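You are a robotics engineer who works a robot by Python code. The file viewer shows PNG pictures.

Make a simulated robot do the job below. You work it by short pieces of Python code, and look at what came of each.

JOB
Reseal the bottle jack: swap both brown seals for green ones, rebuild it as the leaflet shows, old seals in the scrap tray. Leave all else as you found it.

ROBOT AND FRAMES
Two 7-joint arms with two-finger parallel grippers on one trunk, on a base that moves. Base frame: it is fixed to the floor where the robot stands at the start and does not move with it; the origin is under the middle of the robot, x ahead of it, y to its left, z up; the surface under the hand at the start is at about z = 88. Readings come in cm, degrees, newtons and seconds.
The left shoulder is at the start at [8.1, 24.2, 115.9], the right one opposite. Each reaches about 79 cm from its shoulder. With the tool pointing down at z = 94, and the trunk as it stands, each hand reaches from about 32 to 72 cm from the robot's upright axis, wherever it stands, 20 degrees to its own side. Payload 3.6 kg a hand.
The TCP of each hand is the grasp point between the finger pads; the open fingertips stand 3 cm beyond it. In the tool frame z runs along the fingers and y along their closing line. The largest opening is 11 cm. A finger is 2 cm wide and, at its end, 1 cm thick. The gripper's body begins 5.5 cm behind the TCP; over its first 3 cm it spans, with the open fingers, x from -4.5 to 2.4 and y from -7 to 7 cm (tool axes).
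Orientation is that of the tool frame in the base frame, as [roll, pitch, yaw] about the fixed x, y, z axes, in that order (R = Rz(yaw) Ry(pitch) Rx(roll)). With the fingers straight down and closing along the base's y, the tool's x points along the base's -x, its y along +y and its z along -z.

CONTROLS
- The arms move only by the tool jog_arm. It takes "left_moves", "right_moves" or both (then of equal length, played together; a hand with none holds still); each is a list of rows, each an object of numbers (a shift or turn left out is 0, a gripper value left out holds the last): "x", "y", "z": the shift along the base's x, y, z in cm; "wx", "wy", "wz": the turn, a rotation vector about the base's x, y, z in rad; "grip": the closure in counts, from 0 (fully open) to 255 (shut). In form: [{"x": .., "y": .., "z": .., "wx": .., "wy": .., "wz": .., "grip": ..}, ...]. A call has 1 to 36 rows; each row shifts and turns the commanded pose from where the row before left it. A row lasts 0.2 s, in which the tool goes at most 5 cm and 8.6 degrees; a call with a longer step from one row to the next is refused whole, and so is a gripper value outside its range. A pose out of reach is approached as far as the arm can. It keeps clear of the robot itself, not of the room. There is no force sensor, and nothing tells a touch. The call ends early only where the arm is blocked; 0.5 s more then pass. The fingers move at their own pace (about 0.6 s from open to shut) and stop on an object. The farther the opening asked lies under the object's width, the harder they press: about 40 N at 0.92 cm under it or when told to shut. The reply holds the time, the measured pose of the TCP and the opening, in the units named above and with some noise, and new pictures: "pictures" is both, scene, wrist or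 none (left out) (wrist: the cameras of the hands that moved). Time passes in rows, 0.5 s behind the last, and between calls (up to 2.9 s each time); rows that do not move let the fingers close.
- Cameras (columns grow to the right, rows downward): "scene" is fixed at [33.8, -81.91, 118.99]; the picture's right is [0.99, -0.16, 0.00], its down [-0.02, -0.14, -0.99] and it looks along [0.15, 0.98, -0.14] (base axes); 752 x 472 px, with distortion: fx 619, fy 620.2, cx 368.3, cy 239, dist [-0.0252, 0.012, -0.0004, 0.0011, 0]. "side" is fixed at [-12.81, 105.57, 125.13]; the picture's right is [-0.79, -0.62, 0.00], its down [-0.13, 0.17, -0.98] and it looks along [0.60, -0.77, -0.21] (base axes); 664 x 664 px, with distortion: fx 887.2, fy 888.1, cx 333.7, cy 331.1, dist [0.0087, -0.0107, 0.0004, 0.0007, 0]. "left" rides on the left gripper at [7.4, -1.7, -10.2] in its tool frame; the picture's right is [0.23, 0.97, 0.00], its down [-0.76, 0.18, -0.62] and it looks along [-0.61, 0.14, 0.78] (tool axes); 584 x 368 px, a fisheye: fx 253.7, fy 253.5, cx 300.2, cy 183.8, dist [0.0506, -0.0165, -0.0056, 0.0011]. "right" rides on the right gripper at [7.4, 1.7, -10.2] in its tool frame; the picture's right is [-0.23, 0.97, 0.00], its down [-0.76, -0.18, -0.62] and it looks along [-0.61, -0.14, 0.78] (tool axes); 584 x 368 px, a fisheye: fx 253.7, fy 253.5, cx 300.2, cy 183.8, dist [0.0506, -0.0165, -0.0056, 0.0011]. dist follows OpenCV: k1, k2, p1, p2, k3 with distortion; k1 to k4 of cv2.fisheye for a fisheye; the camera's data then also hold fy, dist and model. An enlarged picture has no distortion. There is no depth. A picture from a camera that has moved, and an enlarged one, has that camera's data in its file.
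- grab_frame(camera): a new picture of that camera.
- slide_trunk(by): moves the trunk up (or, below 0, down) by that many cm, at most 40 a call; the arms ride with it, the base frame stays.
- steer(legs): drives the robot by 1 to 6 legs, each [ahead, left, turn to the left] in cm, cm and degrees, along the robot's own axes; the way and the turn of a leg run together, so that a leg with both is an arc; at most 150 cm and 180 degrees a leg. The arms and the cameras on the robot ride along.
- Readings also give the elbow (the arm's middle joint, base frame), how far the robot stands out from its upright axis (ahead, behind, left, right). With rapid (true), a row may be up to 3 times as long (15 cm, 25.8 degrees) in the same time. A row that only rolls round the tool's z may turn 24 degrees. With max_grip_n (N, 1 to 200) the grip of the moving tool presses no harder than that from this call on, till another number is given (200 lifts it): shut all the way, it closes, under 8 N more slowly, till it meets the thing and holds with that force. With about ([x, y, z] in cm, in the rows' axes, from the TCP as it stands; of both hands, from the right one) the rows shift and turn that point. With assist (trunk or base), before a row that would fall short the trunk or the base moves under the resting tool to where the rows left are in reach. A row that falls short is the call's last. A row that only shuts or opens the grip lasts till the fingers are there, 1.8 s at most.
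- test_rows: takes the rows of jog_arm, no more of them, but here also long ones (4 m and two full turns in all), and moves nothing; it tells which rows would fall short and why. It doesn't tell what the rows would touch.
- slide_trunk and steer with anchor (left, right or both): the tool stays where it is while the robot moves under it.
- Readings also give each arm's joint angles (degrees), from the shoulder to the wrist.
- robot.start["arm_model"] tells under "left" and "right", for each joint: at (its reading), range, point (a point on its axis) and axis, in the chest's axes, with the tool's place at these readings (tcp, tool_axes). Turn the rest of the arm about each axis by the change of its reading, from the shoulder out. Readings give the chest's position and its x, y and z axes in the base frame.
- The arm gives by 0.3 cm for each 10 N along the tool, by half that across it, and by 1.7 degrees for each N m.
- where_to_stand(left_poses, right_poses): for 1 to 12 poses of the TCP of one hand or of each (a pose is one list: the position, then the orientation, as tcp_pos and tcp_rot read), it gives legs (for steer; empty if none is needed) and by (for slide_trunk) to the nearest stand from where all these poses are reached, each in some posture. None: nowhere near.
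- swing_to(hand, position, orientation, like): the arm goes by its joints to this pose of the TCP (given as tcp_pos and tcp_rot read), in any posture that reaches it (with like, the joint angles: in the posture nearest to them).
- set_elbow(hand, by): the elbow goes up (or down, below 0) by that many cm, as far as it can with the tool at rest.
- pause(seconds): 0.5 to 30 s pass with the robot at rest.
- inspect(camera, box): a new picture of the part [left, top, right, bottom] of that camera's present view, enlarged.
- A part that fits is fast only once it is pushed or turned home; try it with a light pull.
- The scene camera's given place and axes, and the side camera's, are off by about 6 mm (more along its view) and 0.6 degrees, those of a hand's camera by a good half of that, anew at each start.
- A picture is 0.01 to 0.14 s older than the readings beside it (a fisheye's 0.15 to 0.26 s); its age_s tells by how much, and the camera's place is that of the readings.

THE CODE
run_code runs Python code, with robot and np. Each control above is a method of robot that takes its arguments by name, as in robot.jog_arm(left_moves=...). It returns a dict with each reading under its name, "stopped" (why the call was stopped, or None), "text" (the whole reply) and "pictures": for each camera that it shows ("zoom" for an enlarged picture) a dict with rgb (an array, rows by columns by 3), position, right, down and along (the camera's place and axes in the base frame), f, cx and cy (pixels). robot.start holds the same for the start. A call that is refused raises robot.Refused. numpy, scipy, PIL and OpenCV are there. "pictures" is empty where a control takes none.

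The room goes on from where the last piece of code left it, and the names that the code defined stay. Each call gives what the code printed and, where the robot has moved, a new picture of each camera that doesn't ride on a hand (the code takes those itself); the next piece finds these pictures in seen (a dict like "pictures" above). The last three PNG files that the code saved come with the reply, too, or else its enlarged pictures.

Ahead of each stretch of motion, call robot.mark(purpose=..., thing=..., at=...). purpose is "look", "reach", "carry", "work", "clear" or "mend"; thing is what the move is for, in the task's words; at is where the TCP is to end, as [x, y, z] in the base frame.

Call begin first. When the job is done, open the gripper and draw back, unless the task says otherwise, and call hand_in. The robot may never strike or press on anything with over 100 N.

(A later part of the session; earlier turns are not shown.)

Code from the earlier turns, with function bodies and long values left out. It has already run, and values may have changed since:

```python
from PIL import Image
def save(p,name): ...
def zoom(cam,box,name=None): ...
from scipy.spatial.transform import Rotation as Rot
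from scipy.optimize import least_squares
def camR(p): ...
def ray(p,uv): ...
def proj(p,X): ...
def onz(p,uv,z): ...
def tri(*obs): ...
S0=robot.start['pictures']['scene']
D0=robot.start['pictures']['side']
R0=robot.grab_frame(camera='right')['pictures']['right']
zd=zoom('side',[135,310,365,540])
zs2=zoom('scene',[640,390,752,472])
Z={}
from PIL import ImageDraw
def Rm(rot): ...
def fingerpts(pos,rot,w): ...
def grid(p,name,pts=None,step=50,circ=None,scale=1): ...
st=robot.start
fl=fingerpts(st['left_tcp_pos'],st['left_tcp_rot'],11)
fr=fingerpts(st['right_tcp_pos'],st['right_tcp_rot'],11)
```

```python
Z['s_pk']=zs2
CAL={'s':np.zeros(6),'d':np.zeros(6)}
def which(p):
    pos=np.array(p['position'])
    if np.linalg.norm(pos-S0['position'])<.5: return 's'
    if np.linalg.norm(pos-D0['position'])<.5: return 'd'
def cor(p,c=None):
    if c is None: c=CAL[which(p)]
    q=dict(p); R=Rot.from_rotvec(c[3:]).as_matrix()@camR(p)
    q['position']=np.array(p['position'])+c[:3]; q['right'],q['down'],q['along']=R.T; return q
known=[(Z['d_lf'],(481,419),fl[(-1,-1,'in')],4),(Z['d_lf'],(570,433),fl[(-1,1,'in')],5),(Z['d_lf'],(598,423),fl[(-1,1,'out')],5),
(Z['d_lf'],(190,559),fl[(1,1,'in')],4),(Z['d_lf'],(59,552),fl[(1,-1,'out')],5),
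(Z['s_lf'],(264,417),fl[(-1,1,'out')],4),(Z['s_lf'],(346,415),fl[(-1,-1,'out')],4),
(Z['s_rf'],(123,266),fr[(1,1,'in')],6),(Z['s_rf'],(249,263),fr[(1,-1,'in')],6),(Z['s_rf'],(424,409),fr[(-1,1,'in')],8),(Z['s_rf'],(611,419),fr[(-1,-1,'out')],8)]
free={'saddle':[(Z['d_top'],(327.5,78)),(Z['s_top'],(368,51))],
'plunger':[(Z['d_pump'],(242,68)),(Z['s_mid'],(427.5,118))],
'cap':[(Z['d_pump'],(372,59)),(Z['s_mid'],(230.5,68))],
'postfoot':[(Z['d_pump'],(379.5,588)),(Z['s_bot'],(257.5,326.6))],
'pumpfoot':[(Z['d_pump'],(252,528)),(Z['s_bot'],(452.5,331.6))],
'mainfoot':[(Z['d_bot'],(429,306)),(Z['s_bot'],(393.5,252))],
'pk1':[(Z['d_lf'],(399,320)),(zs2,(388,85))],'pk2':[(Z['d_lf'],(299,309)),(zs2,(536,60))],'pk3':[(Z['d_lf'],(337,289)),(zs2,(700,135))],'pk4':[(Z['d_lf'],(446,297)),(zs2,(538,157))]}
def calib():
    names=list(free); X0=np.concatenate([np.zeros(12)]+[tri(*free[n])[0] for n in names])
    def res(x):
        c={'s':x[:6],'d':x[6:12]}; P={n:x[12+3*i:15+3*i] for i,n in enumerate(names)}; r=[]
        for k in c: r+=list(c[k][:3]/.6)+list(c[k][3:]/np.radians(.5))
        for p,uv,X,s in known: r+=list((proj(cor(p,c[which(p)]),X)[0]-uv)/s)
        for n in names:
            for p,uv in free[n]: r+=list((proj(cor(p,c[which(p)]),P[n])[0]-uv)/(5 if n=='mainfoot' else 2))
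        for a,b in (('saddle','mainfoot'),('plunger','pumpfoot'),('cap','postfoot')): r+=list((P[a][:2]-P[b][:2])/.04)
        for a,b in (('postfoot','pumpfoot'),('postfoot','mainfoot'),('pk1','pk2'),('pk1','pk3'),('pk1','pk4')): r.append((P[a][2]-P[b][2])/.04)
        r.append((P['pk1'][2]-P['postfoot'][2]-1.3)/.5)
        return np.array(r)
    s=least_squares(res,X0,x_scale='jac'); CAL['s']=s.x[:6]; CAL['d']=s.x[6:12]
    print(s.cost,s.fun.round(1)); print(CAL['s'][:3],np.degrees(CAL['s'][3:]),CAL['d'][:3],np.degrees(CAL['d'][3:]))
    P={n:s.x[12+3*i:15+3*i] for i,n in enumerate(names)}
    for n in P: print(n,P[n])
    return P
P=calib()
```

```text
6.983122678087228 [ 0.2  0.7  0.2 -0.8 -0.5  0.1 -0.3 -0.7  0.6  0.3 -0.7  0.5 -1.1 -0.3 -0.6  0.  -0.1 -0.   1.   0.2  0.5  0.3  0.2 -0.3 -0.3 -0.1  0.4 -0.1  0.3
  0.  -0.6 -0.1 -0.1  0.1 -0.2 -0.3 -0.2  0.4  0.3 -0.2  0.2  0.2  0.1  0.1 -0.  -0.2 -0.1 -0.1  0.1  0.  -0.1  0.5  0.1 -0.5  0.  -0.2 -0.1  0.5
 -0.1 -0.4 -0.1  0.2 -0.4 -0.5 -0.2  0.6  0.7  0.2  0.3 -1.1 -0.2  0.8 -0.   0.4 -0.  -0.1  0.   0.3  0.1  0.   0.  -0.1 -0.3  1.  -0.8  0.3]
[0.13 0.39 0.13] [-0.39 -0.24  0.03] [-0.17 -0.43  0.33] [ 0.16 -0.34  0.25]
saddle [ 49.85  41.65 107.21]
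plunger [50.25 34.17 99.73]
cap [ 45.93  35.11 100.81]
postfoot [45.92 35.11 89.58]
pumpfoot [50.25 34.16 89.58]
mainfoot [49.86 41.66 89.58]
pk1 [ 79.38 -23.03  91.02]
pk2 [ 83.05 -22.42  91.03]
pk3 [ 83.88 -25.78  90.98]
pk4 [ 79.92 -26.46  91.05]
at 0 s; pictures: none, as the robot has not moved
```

```python
AX=np.array([49.85,41.65]); PU=np.array([50.25,34.17]); PO=np.array([45.92,35.11])
def sil(p,uv,ax):
    o,d=ray(cor(p),uv); t=((ax-o[:2])@d[:2])/(d[:2]@d[:2]); X=o+t*d; n=np.array([d[1],-d[0]]);n/=np.linalg.norm(n)
    return round(float((X[:2]-ax)@n),2),round(float(X[2]),2)
T=Z['d_top']
for n,a,b in [('saddle top',(214,88),(441,84)),('saddle bot',(216,155),(442,150)),('ram',(247,200),(414,200)),('nut1 top',(225,235),(437,230)),('nut2 top',(196,273),(468,266)),('hex',(182,305),(476,283)),('hex top',(186,338),(491,322)),('flange top',(159,382),(513,370)),('seal top',(160,408),(514,397)),('seal bot',(161,436),(514,424)),('res',(168,650),(518,640))]:
    print(n,sil(T,a,AX),sil(T,b,AX))
T=Z['d_bot']
for n,a,b in [('brown top',(255,242),(599,225)),('brown bot',(256,268),(599,251)),('boss',(273,308),(585,300))]: print(n,sil(T,a,AX),sil(T,b,AX))
T=Z['d_pump']
for n,a,b in [('pin',(223,72),(262,70)),('plunger',(216,190),(274,190)),('barrel top',(186,212),(305,210)),('barrel hex top',(189,398),(308,396)),('brown top',(186,468),(315,466)),('brown bot',(187,487),(315,484)),('boss',(200,528),(304,526))]: print(n,sil(T,a,PU),sil(T,b,PU))
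for n,a,b in [('cap top',(333,66),(411,66)),('cap bot',(333,123),(413,122)),('post',(345,250),(404,250))]: print(n,sil(T,a,PO),sil(T,b,PO))
T=Z['s_mid']
print('yoke',sil(T,(178,135),PO),sil(T,(180,181),PO),sil(T,(477,135),PU),sil(T,(477,183),PU))
print('base',[onz(cor(zd),uv,89.58) for uv in [(23,535),(160,628),(600,482)]],[onz(cor(Z['s_bot']),uv,89.58) for uv in [(110,350),(150,365),(570,370),(605,360),(638,190),(205,180)]])
print('valve',onz(cor(Z['d_bot']),(156,446),89.58))
print('socket',tri((cor(Z['s_mid']),(305,190)),(cor(Z['d_pump']),(497,85))))
print('ring',onz(cor(zs2),(468,358),89.2),onz(cor(zs2),(272,325),89.2),onz(cor(zs2),(666,400),89.2))
T=cor(Z['d_lf']); print('pocket base',sil(Z['d_lf'],(399,383),P['pk1'][:2]))
print('tray',[onz(cor(S0),uv,90.8) for uv in [(331,367),(431,365),(459,421),(335,427)]])
print('table',[onz(cor(D0),uv,88) for uv in [(415,632),(0,528),(385,303)]],onz(cor(S0),(214,293),88),onz(R0,(84,120),88))
print('leaflet',[onz(cor(S0),uv,88) for uv in [(404,287),(522,341),(611,329)]],[onz(cor(D0),uv,88) for uv in [(98,495)]])
```

```text
saddle top (-1.91, 107.1) (1.91, 107.05)
saddle bot (-1.91, 105.94) (1.9, 105.91)
ram (-1.42, 105.14) (1.4, 105.05)
nut1 top (-1.81, 104.54) (1.78, 104.51)
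nut2 top (-2.32, 103.9) (2.29, 103.87)
hex (-2.57, 103.35) (2.42, 103.57)
hex top (-2.53, 102.77) (2.66, 102.87)
flange top (-3.01, 102.02) (3.01, 102.02)
seal top (-3.01, 101.57) (3.02, 101.54)
seal bot (-3.01, 101.07) (3.01, 101.06)
res (-3.03, 97.25) (2.99, 97.18)
brown top (-3.0, 90.94) (3.01, 90.96)
brown bot (-3.0, 90.46) (3.0, 90.47)
boss (-2.73, 89.69) (2.73, 89.56)
pin (-0.41, 99.64) (0.4, 99.67)
plunger (-0.6, 97.09) (0.61, 97.06)
barrel top (-1.24, 96.63) (1.25, 96.62)
barrel hex top (-1.26, 92.55) (1.25, 92.52)
brown top (-1.35, 90.99) (1.37, 90.96)
brown bot (-1.34, 90.57) (1.37, 90.56)
boss (-1.09, 89.64) (1.12, 89.62)
cap top (-0.8, 100.68) (0.77, 100.66)
cap bot (-0.81, 99.5) (0.79, 99.5)
post (-0.61, 96.83) (0.58, 96.81)
yoke (-1.17, 99.29) (-1.12, 98.25) (1.1, 99.36) (1.1, 98.27)
base [array([56.06, 49.79, 89.58]), array([46.33, 52.17, 89.58]), array([42.71, 33.19, 89.58])] [array([42.46, 33.44, 89.58]), array([43.23, 32.  , 89.58]), array([52.31, 30.33, 89.58]), array([53.22, 31.08, 89.58]), array([56.9 , 47.81, 89.58]), array([46.16, 50.4 , 89.58])]
valve [49.16 48.82 89.58]
socket (array([46.97, 29.8 , 98.95]), [0.02, 0.02])
ring [ 76.01 -29.96  89.2 ] [ 73.36 -28.36  89.2 ] [ 78.36 -31.78  89.2 ]
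pocket base (0.01, 88.86)
tray [array([41.18, -4.78, 90.8 ]), array([54.25, -5.88, 90.8 ]), array([ 52.89, -22.65,  90.8 ]), array([ 39.91, -22.18,  90.8 ])]
table [array([20.96, 52.23, 88.  ]), array([63.96, 61.37, 88.  ]), array([104.09, -62.46,  88.  ])] [21.42 50.89 88.  ] [ 48.87 -76.13  88.  ]
leaflet [array([62.97, 51.19, 88.  ]), array([73.75, 10.34, 88.  ]), array([91.81, 14.46, 88.  ])] [array([63.08, 50.22, 88.  ])]
at 0 s; pictures: none, as the robot has not moved
```

```python
from scipy.spatial.transform import Slerp
def ori(psi,th):
    p,t=np.radians(psi),np.radians(th)
    z=np.array([np.sin(t)*np.cos(p),np.sin(t)*np.sin(p),-np.cos(t)]); x=np.array([np.cos(t)*np.cos(p),np.cos(t)*np.sin(p),np.sin(t)])
    return np.stack([x,np.cross(z,x),z],1)
def eul(R): return list(Rot.from_matrix(R).as_euler('xyz',degrees=True))
def G(w): return float(np.clip(round(255*(1-w/11.)),0,255))
CMD={'left':dict(p=np.array(st['left_tcp_pos'],float),R=ori(180.05,0),g=0.),'right':dict(p=np.array(st['right_tcp_pos'],float),R=ori(180.05,0),g=0.)}
LAST=st
def W(p=None,R=None,w=None,g=None,v=None,b=None): return dict(p=None if p is None else np.array(p,float),R=R,g=G(w) if w is not None else g,v=v,b=b)
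def plan(hand,wps,vmax=4.2,acc=1.5,start=None):
    """rows through waypoints; v = cm/row limit on the leg to a waypoint, b = corner blend (cm)"""
    c=start or CMD[hand]; Ps=[c['p']];Rs=[c['R']];Gs=[c['g']];Vs=[];Bs=[0]
    for w in wps:
        Ps.append(Ps[-1] if w['p'] is None else w['p']);Rs.append(Rs[-1] if w['R'] is None else w['R']);Gs.append(Gs[-1] if w['g'] is None else w['g']);Vs.append(w['v'] or vmax);Bs.append(2. if w['b'] is None else w['b'])
    n=len(Ps); k=4.2/np.radians(8.0)
    rv=[Rot.from_matrix(Rs[i+1]@Rs[i].T).as_rotvec() for i in range(n-1)]
    Ls=[max(np.linalg.norm(Ps[i+1]-Ps[i]),k*np.linalg.norm(rv[i]),1e-3) for i in range(n-1)]
    S=np.r_[0,np.cumsum(Ls)]
    B=[0]+[min(Bs[i],Ls[i-1]/2,Ls[i]/2) for i in range(1,n-1)]+[0]
    def ramp(x,b): return max(x,0) if (b==0 or abs(x)>=b) else (x+b)**2/(4*b)
    def pose(s):
        p=Ps[0].copy();R=Rs[0];g=Gs[0]
        for i in range(n-1):
            f=(ramp(s-S[i],B[i])-ramp(s-S[i+1],B[i+1]))/Ls[i]
            p=p+f*(Ps[i+1]-Ps[i]);R=Rot.from_rotvec(f*rv[i]).as_matrix()@R
            g=g+np.clip((s-S[i])/Ls[i]*1.3,0,1)*(Gs[i+1]-Gs[i])
        return p,R,g
    ss=np.linspace(0,S[-1],1500); ds=ss[1]; v=np.array([Vs[min(np.searchsorted(S,s,side='right')-1,n-2)] for s in ss],float)
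    v[0]=min(v[0],.3);v[-1]=min(v[-1],.15)
    for i in range(1,len(v)): v[i]=min(v[i],np.sqrt(v[i-1]**2+2*acc*ds))
    for i in range(len(v)-2,-1,-1): v[i]=min(v[i],np.sqrt(v[i+1]**2+2*acc*ds))
    t=np.r_[0,np.cumsum(ds/((v[1:]+v[:-1])/2))]; N=max(1,int(np.ceil(t[-1])))
    out=[pose(np.interp(t[-1]*j/N,t,ss)) for j in range(1,N+1)]
    out[-1]=(Ps[-1],Rs[-1],Gs[-1]); return out
def torows(hand,poses,start=None):
    c=start or CMD[hand]; p,R,g=c['p'],c['R'],c['g']; rows=[]
    for q,Q,h in poses:
        w=Rot.from_matrix(Q@R.T).as_rotvec(); d=q-p
        r=dict(x=float(d[0]),y=float(d[1]),z=float(d[2]),wx=float(w[0]),wy=float(w[1]),wz=float(w[2]))
        if round(h)!=round(g): r['grip']=int(round(h))
        rows.append(r); p,R,g=q,Q,h
    return rows
def report(r,hands=('left','right')):
    for h in hands:
        c=CMD[h]; e=np.degrees(Rot.from_matrix(Rm(r[h+'_tcp_rot'])@c['R'].T).as_rotvec())
        print(h,'t',r['t'],'pos',np.array(r[h+'_tcp_pos']),'err',np.array(r[h+'_tcp_pos'])-c['p'],'roterr',e,'w',r[h+'_grip_width'],'q',np.round(r[h+'_joint angles']).astype(int),'elb',np.round(r[h+'_elbow']))
    if r['stopped']: print('STOPPED',r['stopped'],r['text'])
def run(left=None,right=None,**kw):
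    global LAST
    T={h:list(x) for h,x in (('left',left),('right',right)) if x}
    N=max(len(x) for x in T.values())
    for h in T: T[h]+= [T[h][-1]]*(N-len(T[h]))
    nch=int(np.ceil(N/36)); cuts=np.linspace(0,N,nch+1).round().astype(int)
    for a,b in zip(cuts[:-1],cuts[1:]):
        r=robot.jog_arm(**{h+'_moves':torows(h,T[h][a:b]) for h in T},**kw); LAST=r
        for h in T: q,Q,g=T[h][b-1]; CMD[h]=dict(p=q,R=Q,g=g)
        if r['stopped']: break
    report(r,list(T))
    if r['stopped']: raise RuntimeError('stopped')
    return r
def go(hand,*wps,vmax=4.2,**kw): return run(**{hand:plan(hand,wps,vmax)},**kw)
def grip(hand,w=None,g=None,**kw):
    c=CMD[hand]; return run(**{hand:[(c['p'],c['R'],G(w) if w is not None else g)]},**kw)
def test(hand,*poses):
    r=robot.test_rows(**{hand+'_moves':torows(hand,[(np.array(p,float),R,CMD[hand]['g']) for p,R in poses])}); print(r['text']); return r
def tcp(pt,R,along=2.3,side=0.): return np.array(pt,float)-R[:,2]*along-R[:,0]*side
a=ori(-12,0); b=ori(-12,55); c=ori(78,35)
r=test('left',([42,40,113],ori(90,0)),([49.85,41.65,112],a),([49.85,41.65,102],a),([49.85,41.65,119],a),([61,4,112],a),([61,4,98],a),([40,35,112],b),(tcp([49.85,41.65,90.7],b),b),(tcp([49.85,41.65,108],b),b),(tcp([47,-12,100],b),b),(tcp([47,-12,92],b),b),([45,20,110],a),(tcp([50.25,34.17,110],c),c),(tcp([50.25,34.17,90.7],c),c))
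print(r.keys())
for p,R in [([76,-30,92],ori(180,0)),([70,-60,92],ori(150,0)),(tcp([76,-30,89],ori(175,-35)),ori(175,-35))]:
    print(robot.where_to_stand(right_poses=[list(map(float,p))+eul(R)])['text'])
```

```text
left hand would fall short: row 7, 8, 10 (row 7: joint 4 at its end (1 is at the shoulder); short by 5.9 cm and 8.0 degrees; another posture of the arm reaches the last pose; with assist the robot looks for a place from which the rows are in reach)
dict_keys(['stopped', 'text', 'left hand would fall short', 'pictures'])
legs: [[15.0, -15.0, 0.0], [0.0, 0.0, 15.0]]
by: 0.0
legs: [[15.0, -15.0, 0.0], [0.0, 0.0, 15.0]]
by: 0.0
legs: [[7.5, 0.0, 0.0]]
by: -10.0
at 0 s; pictures: scene, side
```

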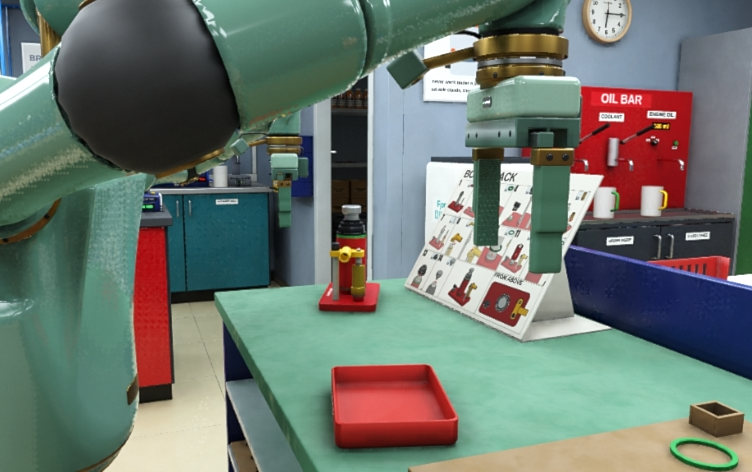

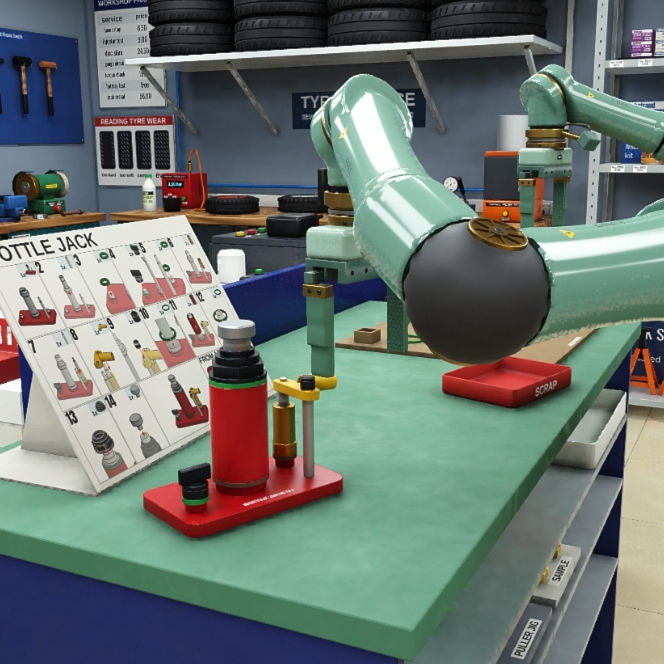

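```python
AM=st['arm_model']
def chest(r=None):
    r=r or LAST; return np.array(r['chest position'],float),np.array(r['chest axes'],float).T
def fk(hand,q,ch=None,full=False):
    m=AM[hand]; R=np.eye(3); t=np.zeros(3); pts=[];axs=[]
    for i in range(7):
        a=np.array(m['axis'][i]);a=a/np.linalg.norm(a);p=np.array(m['point'][i]); pts.append(R@p+t);axs.append(R@a)
        th=np.radians(q[i]-m['at'][i]); K=np.array([[0,-a[2],a[1]],[a[2],0,-a[0]],[-a[1],a[0],0]]); Q=np.eye(3)+np.sin(th)*K+(1-np.cos(th))*K@K
        t=R@(p-Q@p)+t; R=R@Q
    cp,cR=ch or chest(); P=cR@(R@np.array(m['tcp'])+t)+cp; RR=cR@R@np.array(m['tool_axes']).T
    if full: return P,RR,np.array(pts)@cR.T+cp,np.array(axs)@cR.T
    return P,RR
def ik(hand,p,R,q0,ch=None,it=150,center=0.0):
    rg=np.array(AM[hand]['range']); q=np.array(q0,float)
    for k in range(it):
        P,RR,pts,axs=fk(hand,q,ch,True); e=np.r_[p-P,20*Rot.from_matrix(R@RR.T).as_rotvec()]
        J=np.concatenate([np.cross(axs,P-pts),20*axs],1).T
        x=(q-rg.mean(1))/(rg[:,1]-rg[:,0])*2
        Wi=np.diag(np.clip(1-np.abs(x)**8,.02,1))
        Jp=Wi@J.T@np.linalg.inv(J@Wi@J.T+.3*np.eye(6)); dq=Jp@e
        nv=np.linalg.svd(J)[2][-1]
        if k<it-20: dq+=-nv*(nv@(x**7))*(center+.05)
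        s=np.abs(dq).max(); dq*=min(1,.2/max(s,1e-9)); q=np.clip(q+np.degrees(dq),rg[:,0],rg[:,1])
    P,RR,pts,axs=fk(hand,q,ch,True)
    return q,np.linalg.norm(p-P),np.degrees(np.linalg.norm(Rot.from_matrix(R@RR.T).as_rotvec())),np.minimum(q-rg[:,0],rg[:,1]-q).min(),pts[3]
print(fk('left',st['left_joint angles']))
def chain(hand,poses,q=None,ch=None):
    q=LAST[hand+'_joint angles'] if q is None else q
    for p,R in poses:
        q,ep,er,m,el=ik(hand,np.array(p,float),R,q,ch); print(np.round(p,1),q.round().astype(int),'err %.1f %.1f margin %.0f'%(ep,er,m),el.round())
    return q
b=ori(-12,52)
q=chain('left',[([42,40,113],ori(90,0)),([49.85,41.65,112],a),([49.85,41.65,102],a),([49.85,41.65,119],a),([61,4,112],a),([61,4,98],a),([50,30,110],ori(-12,25)),(tcp([49.85,41.65,90.7],b),b),(tcp([49.85,41.65,108],b),b),(tcp([50,5,100],b),b),(tcp([47,-12,100],b),b),(tcp([47,-12,92],b),b),([45,20,110],a),(tcp([50.25,34.17,110],c),c),(tcp([50.25,34.17,90.7],c),c)])
print()
for th in (0,-20,-35,-50):
    q=chain('right',[(tcp([76,-30,89],ori(175,th)),ori(175,th))])
for th in (0,20,35,50):
    q=chain('right',[([55,-33,110],ori(90,0)),([55,-33,110],ori(-5,0)),(tcp([76,-30,89],ori(-5,th)),ori(-5,th))])
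```

```text
(array([ 36.4 ,  38.23, 107.35]), array([[-1., -0., -0.],
       [-0.,  1.,  0.],
       [ 0.,  0., -1.]]))
[ 42  40 113] [ 141   73 -109  106  158 -135   -5] err 0.0 0.0 margin 6 [ 18.  53. 123.]
[ 49.8  41.6 112. ] [ 128   63 -101   87  150 -132 -120] err 0.0 0.0 margin 14 [ 23.  50. 123.]
[ 49.8  41.6 102. ] [ 107   67  -90   93  133 -119 -126] err 0.0 0.0 margin 31 [ 23.  52. 118.]
[ 49.8  41.6 119. ] [ 142   56 -112   78  162 -138 -119] err 0.0 0.0 margin 2 [ 23.  48. 128.]
[ 61   4 112] [ 112   -2  -79   39  140 -135 -100] err 0.0 0.0 margin 21 [ 38.  20. 123.]
[61  4 98] [  96    3  -78   52  120 -119 -104] err 0.0 0.0 margin 26 [ 39.  23. 114.]
[ 50  30 110] [ 101   66  -69  116  120 -109 -107] err 0.0 0.0 margin 28 [ 23.  51. 117.]
[48.1 42.  92.1] [  62   94  -78  120   43  -24 -124] err 0.0 0.0 margin 24 [  9.  55. 116.]
[ 48.1  42.  109.4] [  71  100  -53  124   95  -51 -146] err 0.0 0.0 margin 20 [  6.  55. 119.]
[ 48.2   5.4 101.4] [  83   29  -79  132   67 -117  -61] err 0.0 0.0 margin 12 [ 36.  37. 108.]
[ 45.2 -11.6 101.4] [  99   -4  -95  109   77 -118  -40] err 0.0 0.0 margin 19 [ 39.  19. 115.]
[ 45.2 -11.6  93.4] [  86   -4  -99  106   61 -116  -43] err 0.0 0.0 margin 19 [ 38.  19. 108.]
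[ 45  20 110] [ 125   46  -97  110  149 -116  -89] err 0.0 0.0 margin 15 [ 30.  44. 126.]
[ 50.   32.9 111.9] [ 139   43 -121  105  138 -132   -3] err 0.0 0.0 margin 26 [ 28.  43. 130.]
[50.  32.9 92.6] [ 105   46 -111  107  109 -124    3] err 0.0 0.0 margin 36 [ 32.  45. 117.]

[ 76.  -30.   91.3] [  96   12  -98   16 -111   93  161] err 6.2 5.7 margin 11 [ 39. -28. 113.]
[ 75.2 -29.9  91.2] [  94    7 -112    4  -88   73  162] err 0.8 0.8 margin 2 [ 39. -25. 112.]
[ 74.7 -29.9  90.9] [  72   22  -41   51 -164   78  172] err 1.0 6.1 margin 0 [ 35. -34. 104.]
[ 74.2 -29.8  90.5] [  57   23  -28   67 -164   66  172] err 3.7 13.9 margin 0 [ 32. -35.  98.]
[ 55 -33 110] [  88   45  -44   86 -164  164  172] err 4.4 66.0 margin 0 [ 32. -45. 113.]
[ 55 -33 110] [136 -23 123  81 -96 -97 169] err 0.0 0.0 margin 0 [ 33. -14. 132.]
[ 76.  -30.   91.3] [ 97   0 114  10 -91 -87 172] err 5.1 31.4 margin 0 [ 39. -27. 113.]
[ 55 -33 110] [  88   45  -44   86 -164  164  172] err 4.4 66.0 margin 0 [ 32. -45. 113.]
[ 55 -33 110] [136 -23 123  81 -96 -97 169] err 0.0 0.0 margin 0 [ 33. -14. 132.]
[ 75.2 -29.9  91.2] [ 98  -5 116  23 -90 -67 172] err 0.7 13.1 margin 0 [ 39. -24. 114.]
[ 55 -33 110] [  88   45  -44   86 -164  164  172] err 4.4 66.0 margin 0 [ 32. -45. 113.]
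[ 55 -33 110] [136 -23 123  81 -96 -97 169] err 0.0 0.0 margin 0 [ 33. -14. 132.]
[ 74.7 -29.9  90.9] [101 -17 116  51 -73 -47 154] err 0.0 0.0 margin 6 [ 39. -17. 115.]
[ 55 -33 110] [  88   45  -44   86 -164  164  172] err 4.4 66.0 margin 0 [ 32. -45. 113.]
[ 55 -33 110] [136 -23 123  81 -96 -97 169] err 0.0 0.0 margin 0 [ 33. -14. 132.]
[ 74.2 -29.8  90.5] [103 -22 125  67 -40 -35 110] err 0.0 0.0 margin 1 [ 38. -15. 116.]
at 0 s; pictures: none, as the robot has not moved
```

```python
RV=ori(77.7,0)
test('left',([44,40,113],ori(120,0)),([*AX,111.5],RV),([*AX,101.8],RV),([*AX,117.8],RV),([52,33,117.8],RV),([60,12,108],RV),([60,12,98.8],RV),([37,25,100],RV),([37,16,91],RV))
robot.mark(purpose='reach',thing='saddle',at=[*AX,108.6])
r=go('left',W([41,39.5,112.5],ori(135,0),w=8,b=5),W([*AX,111.5],RV,w=5.5))
def state():
    return LAST
def fpts(h='left'):
    return list(fingerpts(LAST[h+'_tcp_pos'],LAST[h+'_tcp_rot'],LAST[h+'_grip_width']).values())
def zat(cam,X,half,name=None,pts=None):
    """enlarged view around 3D point X, half = half height in cm"""
    base={'scene':S0,'side':D0}[cam]; b=cor(base); u,v=proj(b,X)[0]; h=half*base['f']/np.linalg.norm(np.array(X)-base['position'])
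    wd=h*(752/472 if cam=='scene' else 1); H,Wd=base['rgb'].shape[:2]
    p=zoom(cam,[max(0,u-wd),max(0,v-h),min(Wd,u+wd),min(H,v+h)])
    if name: grid(cor(p),name,pts)
    return p
p1=zat('scene',[*AX,109],6,'a.png',fpts()); p2=zat('side',[*AX,109],6,'b.png',fpts())
p3=zoom('left',[190,60,410,260]); grid(p3,'c.png',fpts()+[[*AX,107.25],[*PU,99.73],[*PO,100.8]])
```

```text
every row is in reach
left t 4.3 pos [ 49.96  41.7  111.56] err [0.11 0.05 0.06] roterr [-0.2   0.04  0.1 ] w 5.52 q [ 113   63  -82   87  152 -142  -21] elb [ 24.  51. 120.]
at 4 s; pictures: scene, side, a.png, b.png, c.png
```

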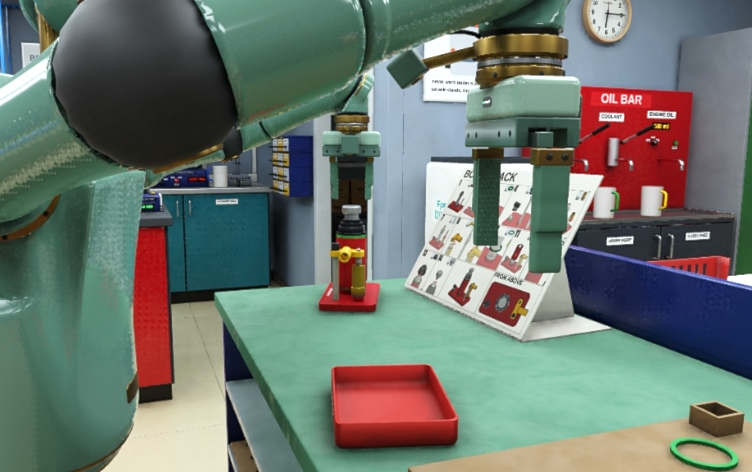

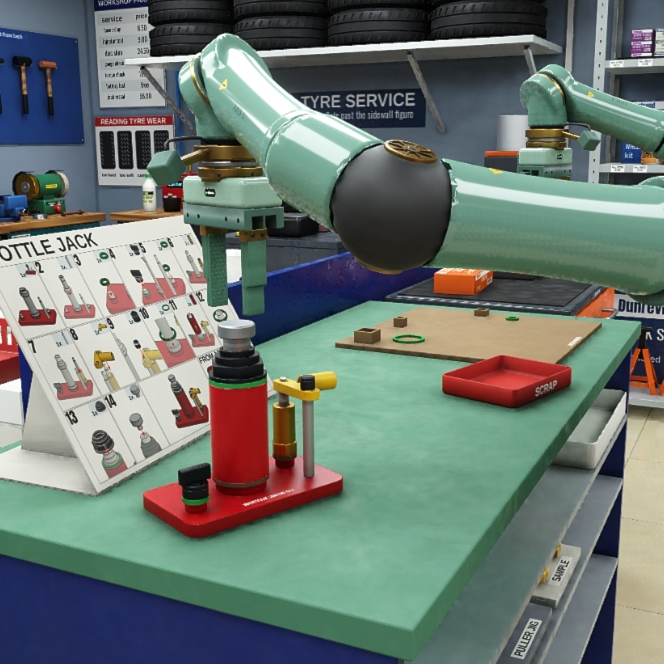

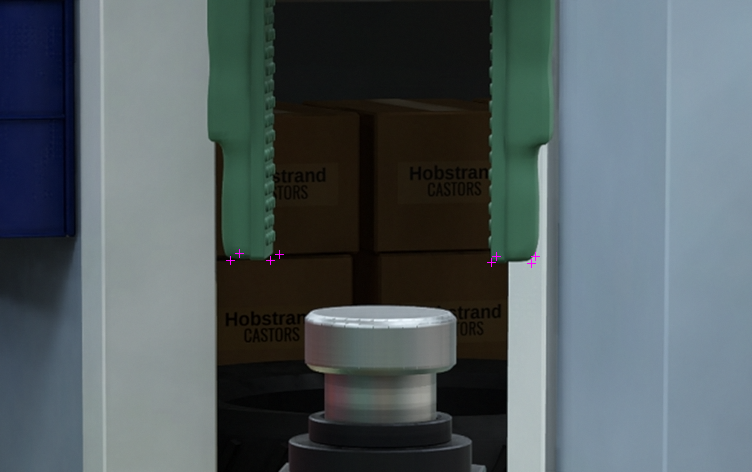

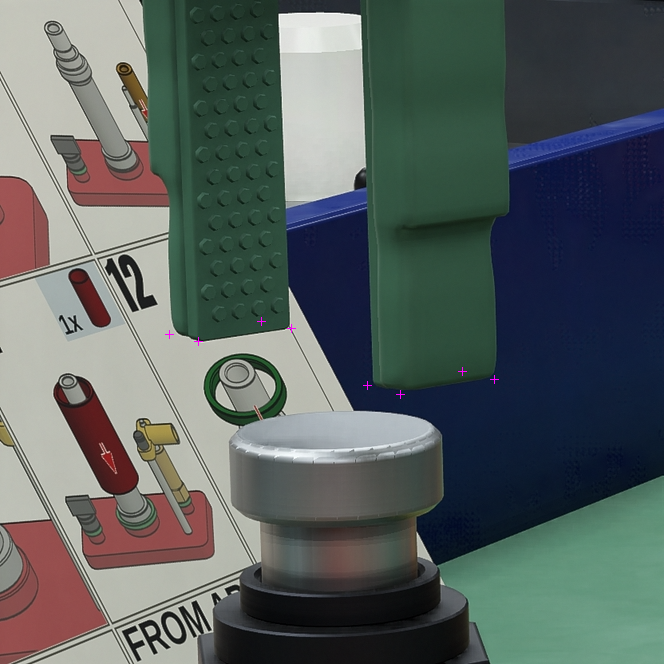

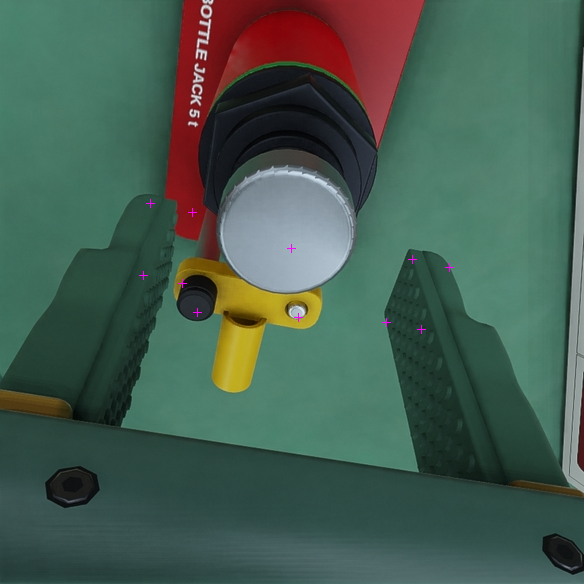

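```python
WOBS=[dict(p=p3,pos=LAST['left_tcp_pos'],rot=LAST['left_tcp_rot'],w=LAST['left_grip_width'])]
OFF=np.array([-.05,-.05])
def A(xy,z): return np.array([xy[0]+OFF[0],xy[1]+OFF[1],z])
go('left',W(A(AX,108.6),v=2))
grip('left',g=255,max_grip_n=40)
robot.mark(purpose='work',thing='saddle',at=[*AX,109.5])
go('left',W(A(AX,109.5),v=.3))
p1=zat('side',[*AX,106],5.5,'a.png'); p2=zoom('side',[170,435,280,545],'b.png')
p4=zoom('side',[460,285,560,345],'c.png'); Z['d_small']=p4
```

```text
left t 5.3 pos [ 49.7   41.59 108.74] err [-0.1  -0.01  0.14] roterr [-0.17  0.14  0.1 ] w 5.52 q [ 108   64  -80   90  146 -137  -24] elb [ 24.  51. 119.]
left t 5.8 pos [ 49.71  41.61 108.72] err [-0.09  0.01  0.12] roterr [-0.2   0.04  0.1 ] w 3.7 q [ 108   64  -80   90  146 -137  -24] elb [ 24.  51. 119.]
left t 7.1 pos [ 49.87  41.53 109.47] err [ 0.07 -0.07 -0.03] roterr [-0.17  0.14  0.1 ] w 3.7 q [ 109   64  -80   89  147 -139  -23] elb [ 24.  51. 119.]
at 7 s; pictures: scene, side, a.png, b.png, c.png
```

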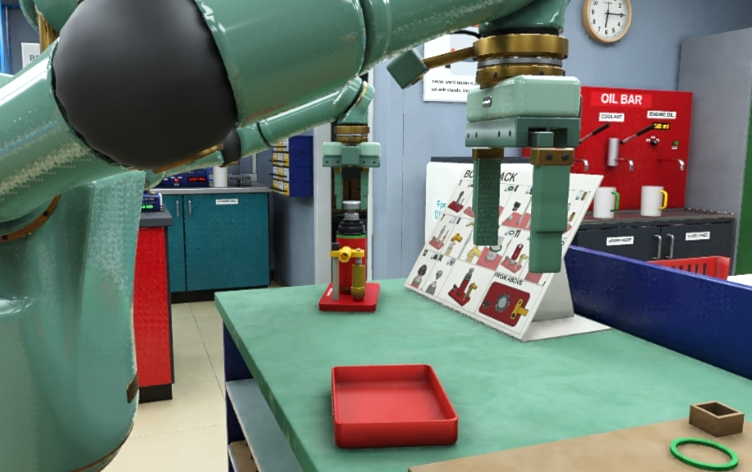

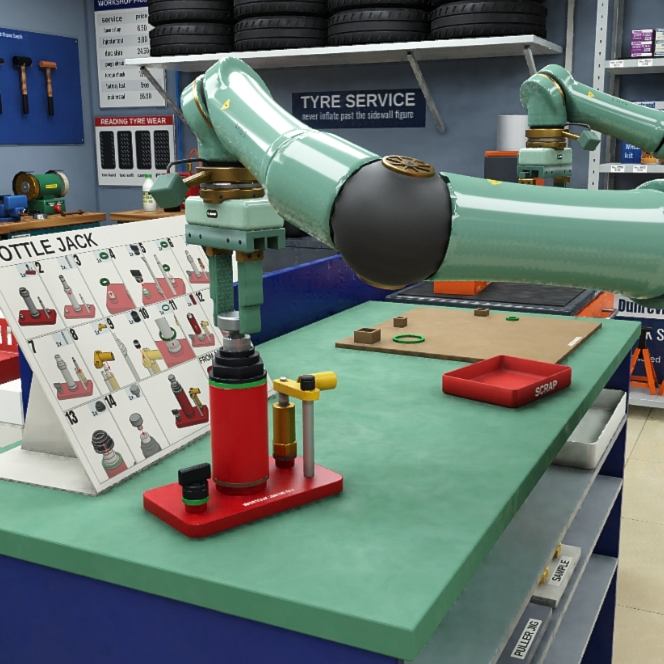

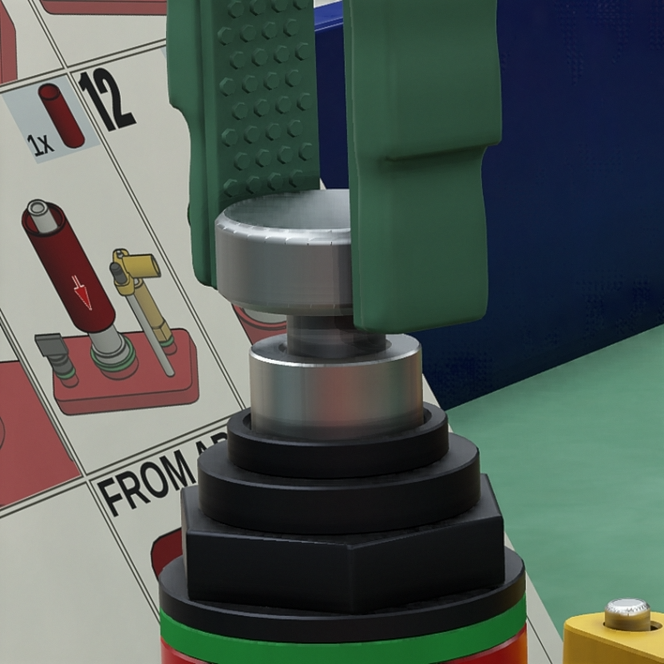

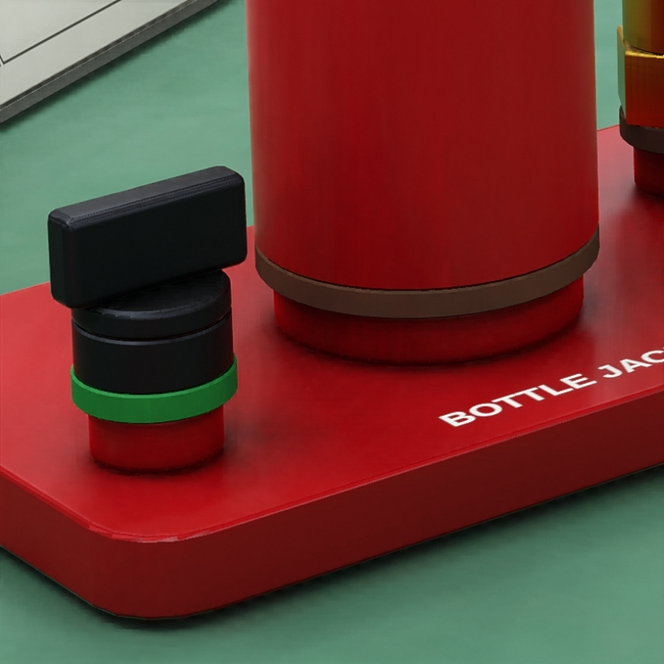

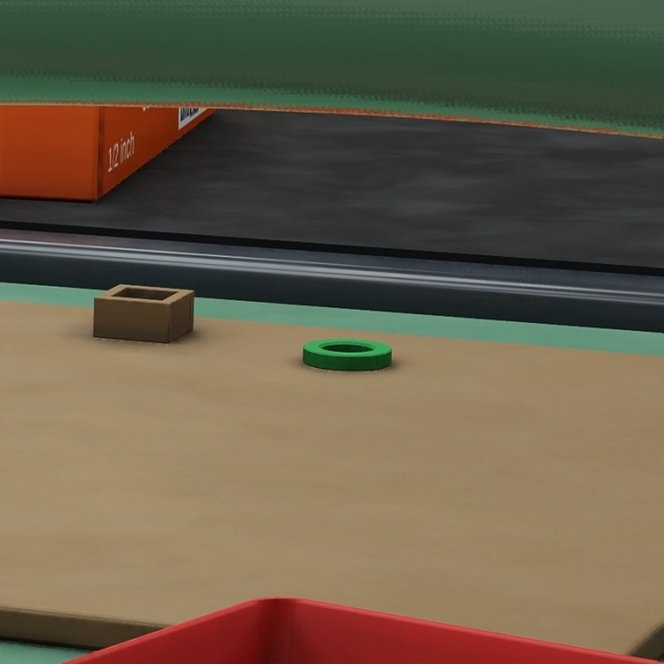

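```python
print('small ring',onz(cor(p4),(347,347),89.3),'pocket',onz(cor(p4),(143,292),90.3))
PARK={'saddle':np.array([57.,25.])}
robot.mark(purpose='carry',thing='saddle',at=[*PARK['saddle'],92.6])
test('left',([*AX,112.8],RV),([*PARK['saddle'],108],RV),([*PARK['saddle'],94.5],RV))
go('left',W(A(AX,113.5),v=2.5,b=1.5),W([55,29,111],b=5),W([*PARK['saddle'],103],b=4),W([*PARK['saddle'],94.5]))
p1=zat('side',[*PARK['saddle'],92],5.5,'a.png',[[*PARK['saddle'],88]]); p2=zat('scene',[*PARK['saddle'],91],5,'b.png',[[*PARK['saddle'],88]])
p3=zat('side',[*AX,104],5.5,'c.png')
```

```text
small ring [ 69.49 -58.75  89.3 ] pocket [ 76.49 -58.42  90.3 ]
every row is in reach
left t 9.9 pos [57.   25.02 94.49] err [ 0.    0.02 -0.01] roterr [0.  0.  0.1] w 3.7 q [  92   40  -82   83  121 -113  -23] elb [ 34.  42. 112.]
at 10 s; pictures: scene, side, a.png, b.png, c.png
```

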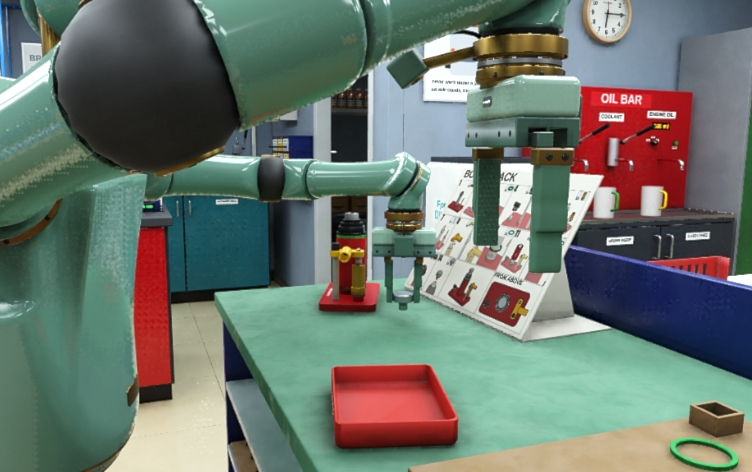

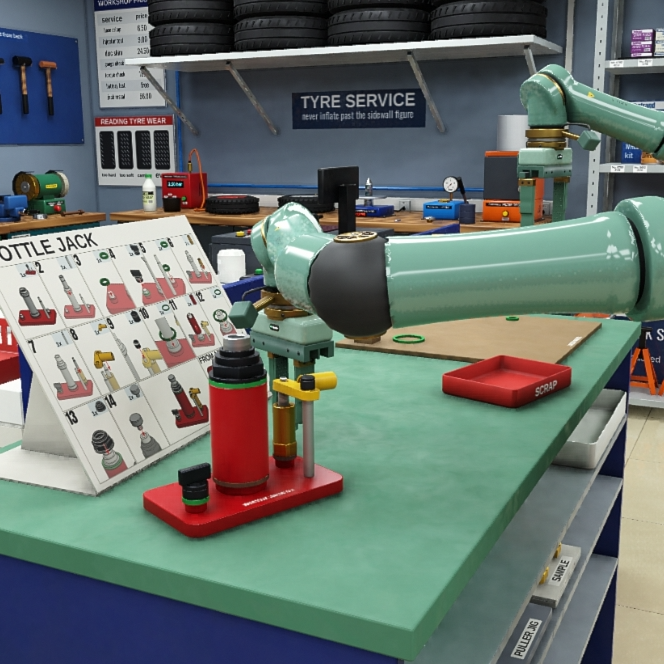

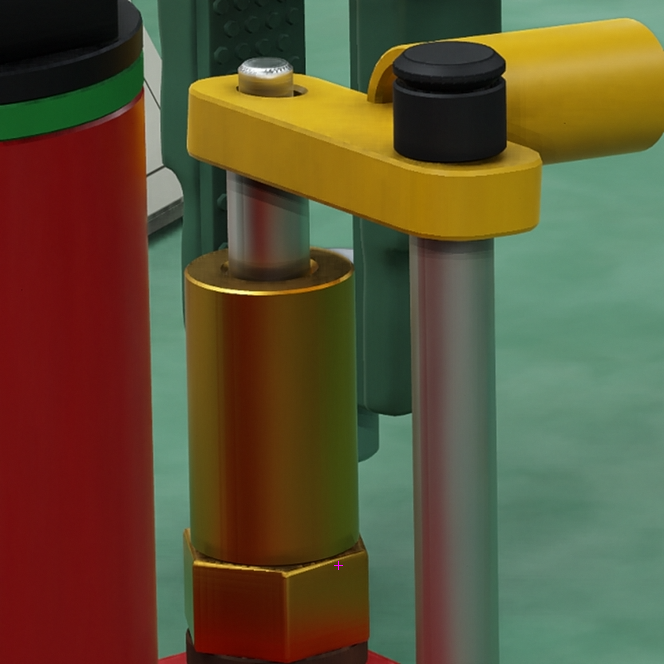

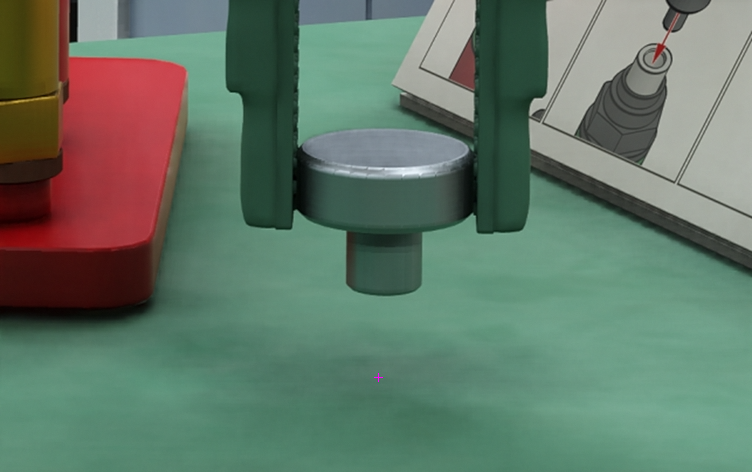

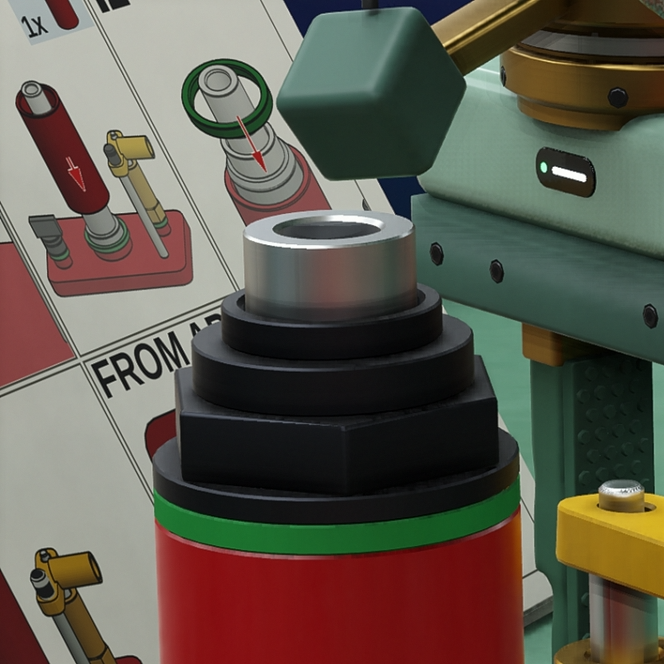

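```python
sp=np.array(LAST['left_tcp_pos'][:2])
for n,a,b in [('top',(297,152),(473,155)),('head bot',(297,207),(472,210)),('pin bot',(346,283),(422,285))]: print(n,sil(p2,a,sp),sil(p2,b,sp))
print('ram top',sil(p3,(243,232),AX),sil(p3,(416,227),AX),'bore',sil(p3,(273,230),AX),sil(p3,(384,228),AX))
print('base bottom',sil(Z['s_bot'],(112,408),np.array([42.46,33.3])),sil(Z['s_bot'],(112,352),np.array([42.46,33.3])))
```

```text
top (-1.77, 92.89) (1.94, 92.89)
head bot (-1.76, 91.7) (1.93, 91.7)
pin bot (-0.7, 90.06) (0.9, 90.05)
ram top (-1.41, 105.78) (1.4, 105.77) bore (-0.93, 105.79) (0.88, 105.77)
base bottom (0.02, 88.29) (0.03, 89.57)
at 10 s; pictures: none, as the robot has not moved
```

```python
go('left',W([*PARK['saddle'],92.35],v=.8))
p2=zat('scene',[*PARK['saddle'],91],5,'b.png',[[*PARK['saddle'],88]])
```

```text
left t 10.8 pos [57.08 24.93 92.4 ] err [ 0.08 -0.07  0.05] roterr [0.  0.  0.1] w 3.7 q [  90   40  -82   83  118 -110  -25] elb [ 34.  42. 111.]
at 11 s; pictures: scene, side, b.png
```

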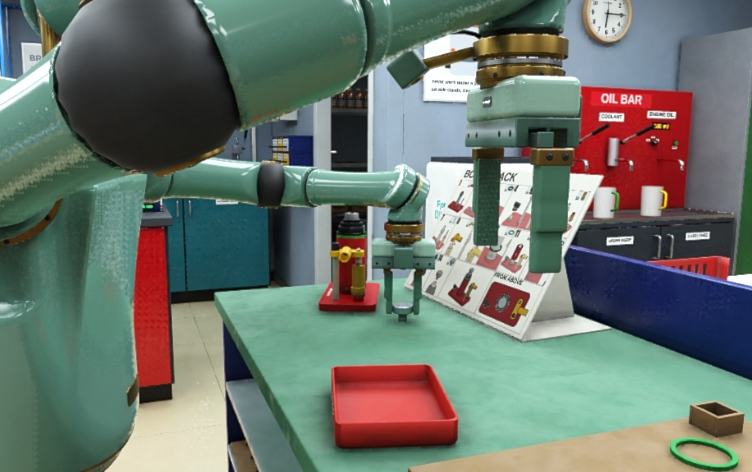

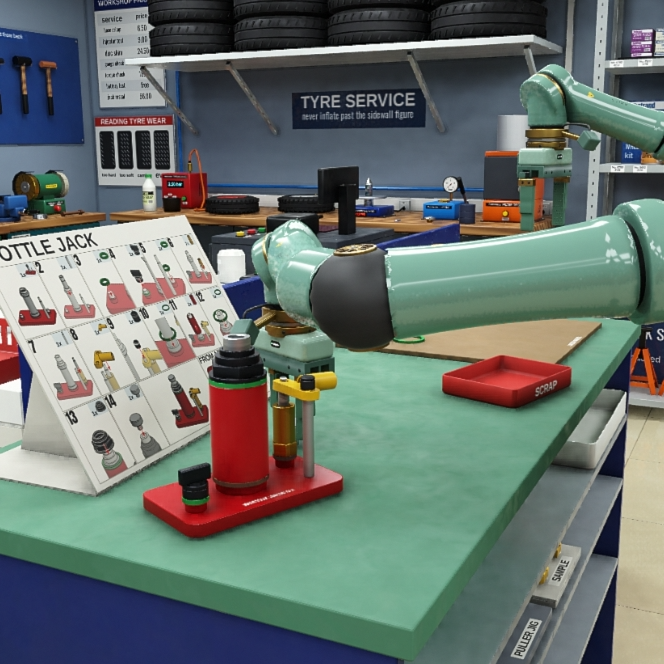

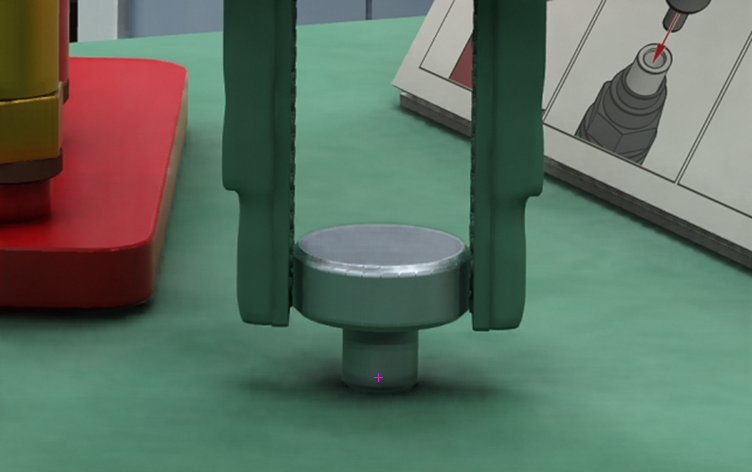

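```python
c1=zoom('scene',[190,275,250,315],'a.png'); c2=zoom('side',[370,590,470,664],'c.png'); c3=zoom('scene',[385,300,425,328],'b.png')
```

```text
at 11 s; pictures: a.png, c.png, b.png
```

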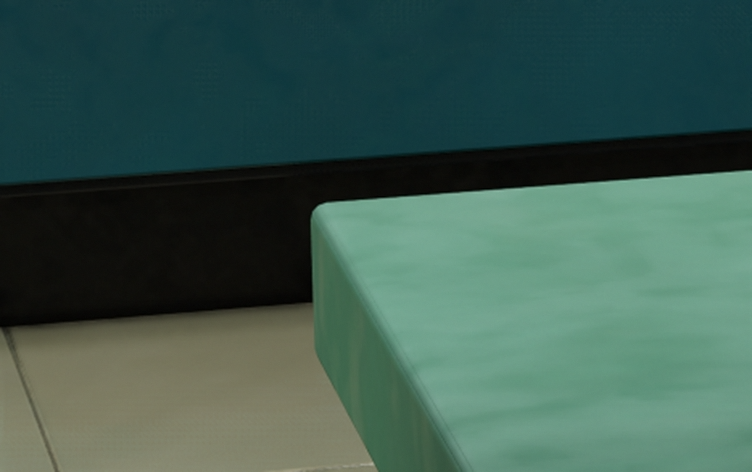

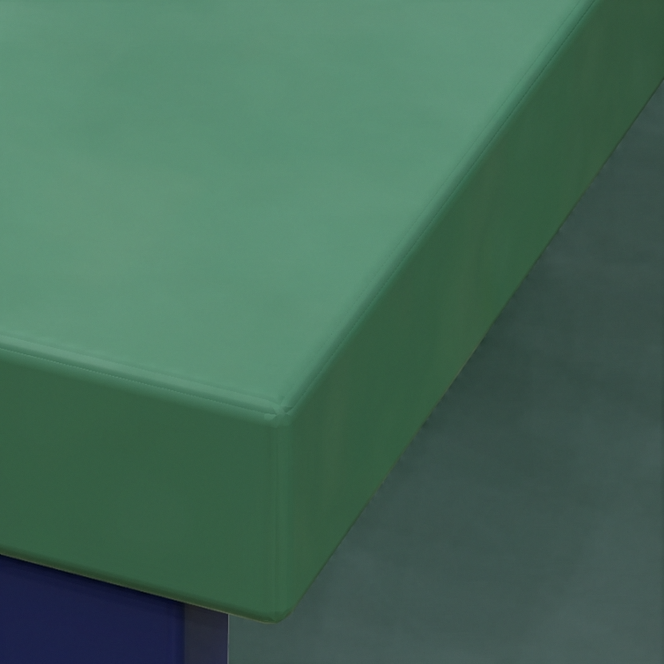

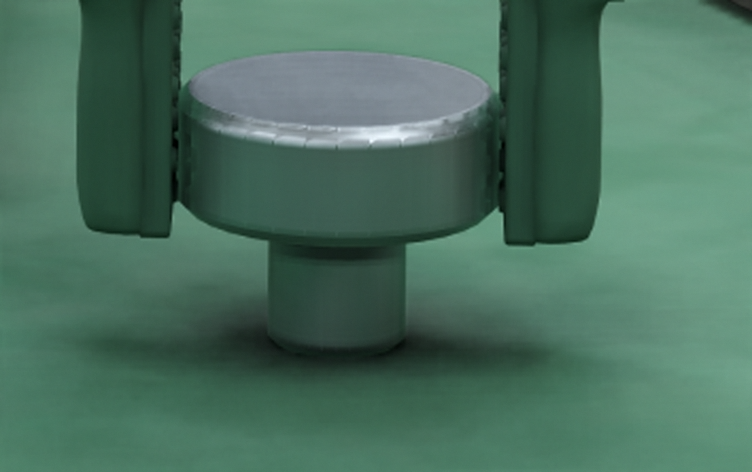

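```python
print('corner',tri((cor(c1),(310,204)),(cor(c2),(283,405))))
REC={'saddle':dict(on=A(AX,108.6),off=CMD['left']['p'].copy(),R=RV)}
robot.mark(purpose='clear',thing='saddle',at=[*PARK['saddle'],98])
grip('left',w=5.2)
robot.mark(purpose='reach',thing='top nut',at=[*AX,105.2])
go('left',W([*PARK['saddle'],96],v=2.5),W([56,27,110.5],w=6.6,b=5),W(A(AX,111),b=2),W(A(AX,105.2),v=2))
p1=zat('scene',[*AX,103],5,'a.png',fpts()); p2=zat('side',[*AX,103],5.5,'b.png',fpts()); p3=zat('scene',[*PARK['saddle'],91],5,'c.png',[[*PARK['saddle'],88]])
```

```text
corner (array([21.42, 51.85, 87.93]), [0.01, 0.01])
left t 11.5 pos [56.91 24.92 92.24] err [-0.09 -0.08 -0.11] roterr [-0.1   0.02  0.1 ] w 5.2 q [  89   40  -82   83  118 -110  -25] elb [ 34.  42. 111.]
left t 14.7 pos [ 49.61  41.52 105.11] err [-0.19 -0.08 -0.09] roterr [-0.08  0.12  0.1 ] w 6.59 q [ 106   66  -82   92  140 -129  -29] elb [ 23.  51. 118.]
at 15 s; pictures: scene, side, a.png, b.png, c.png
```

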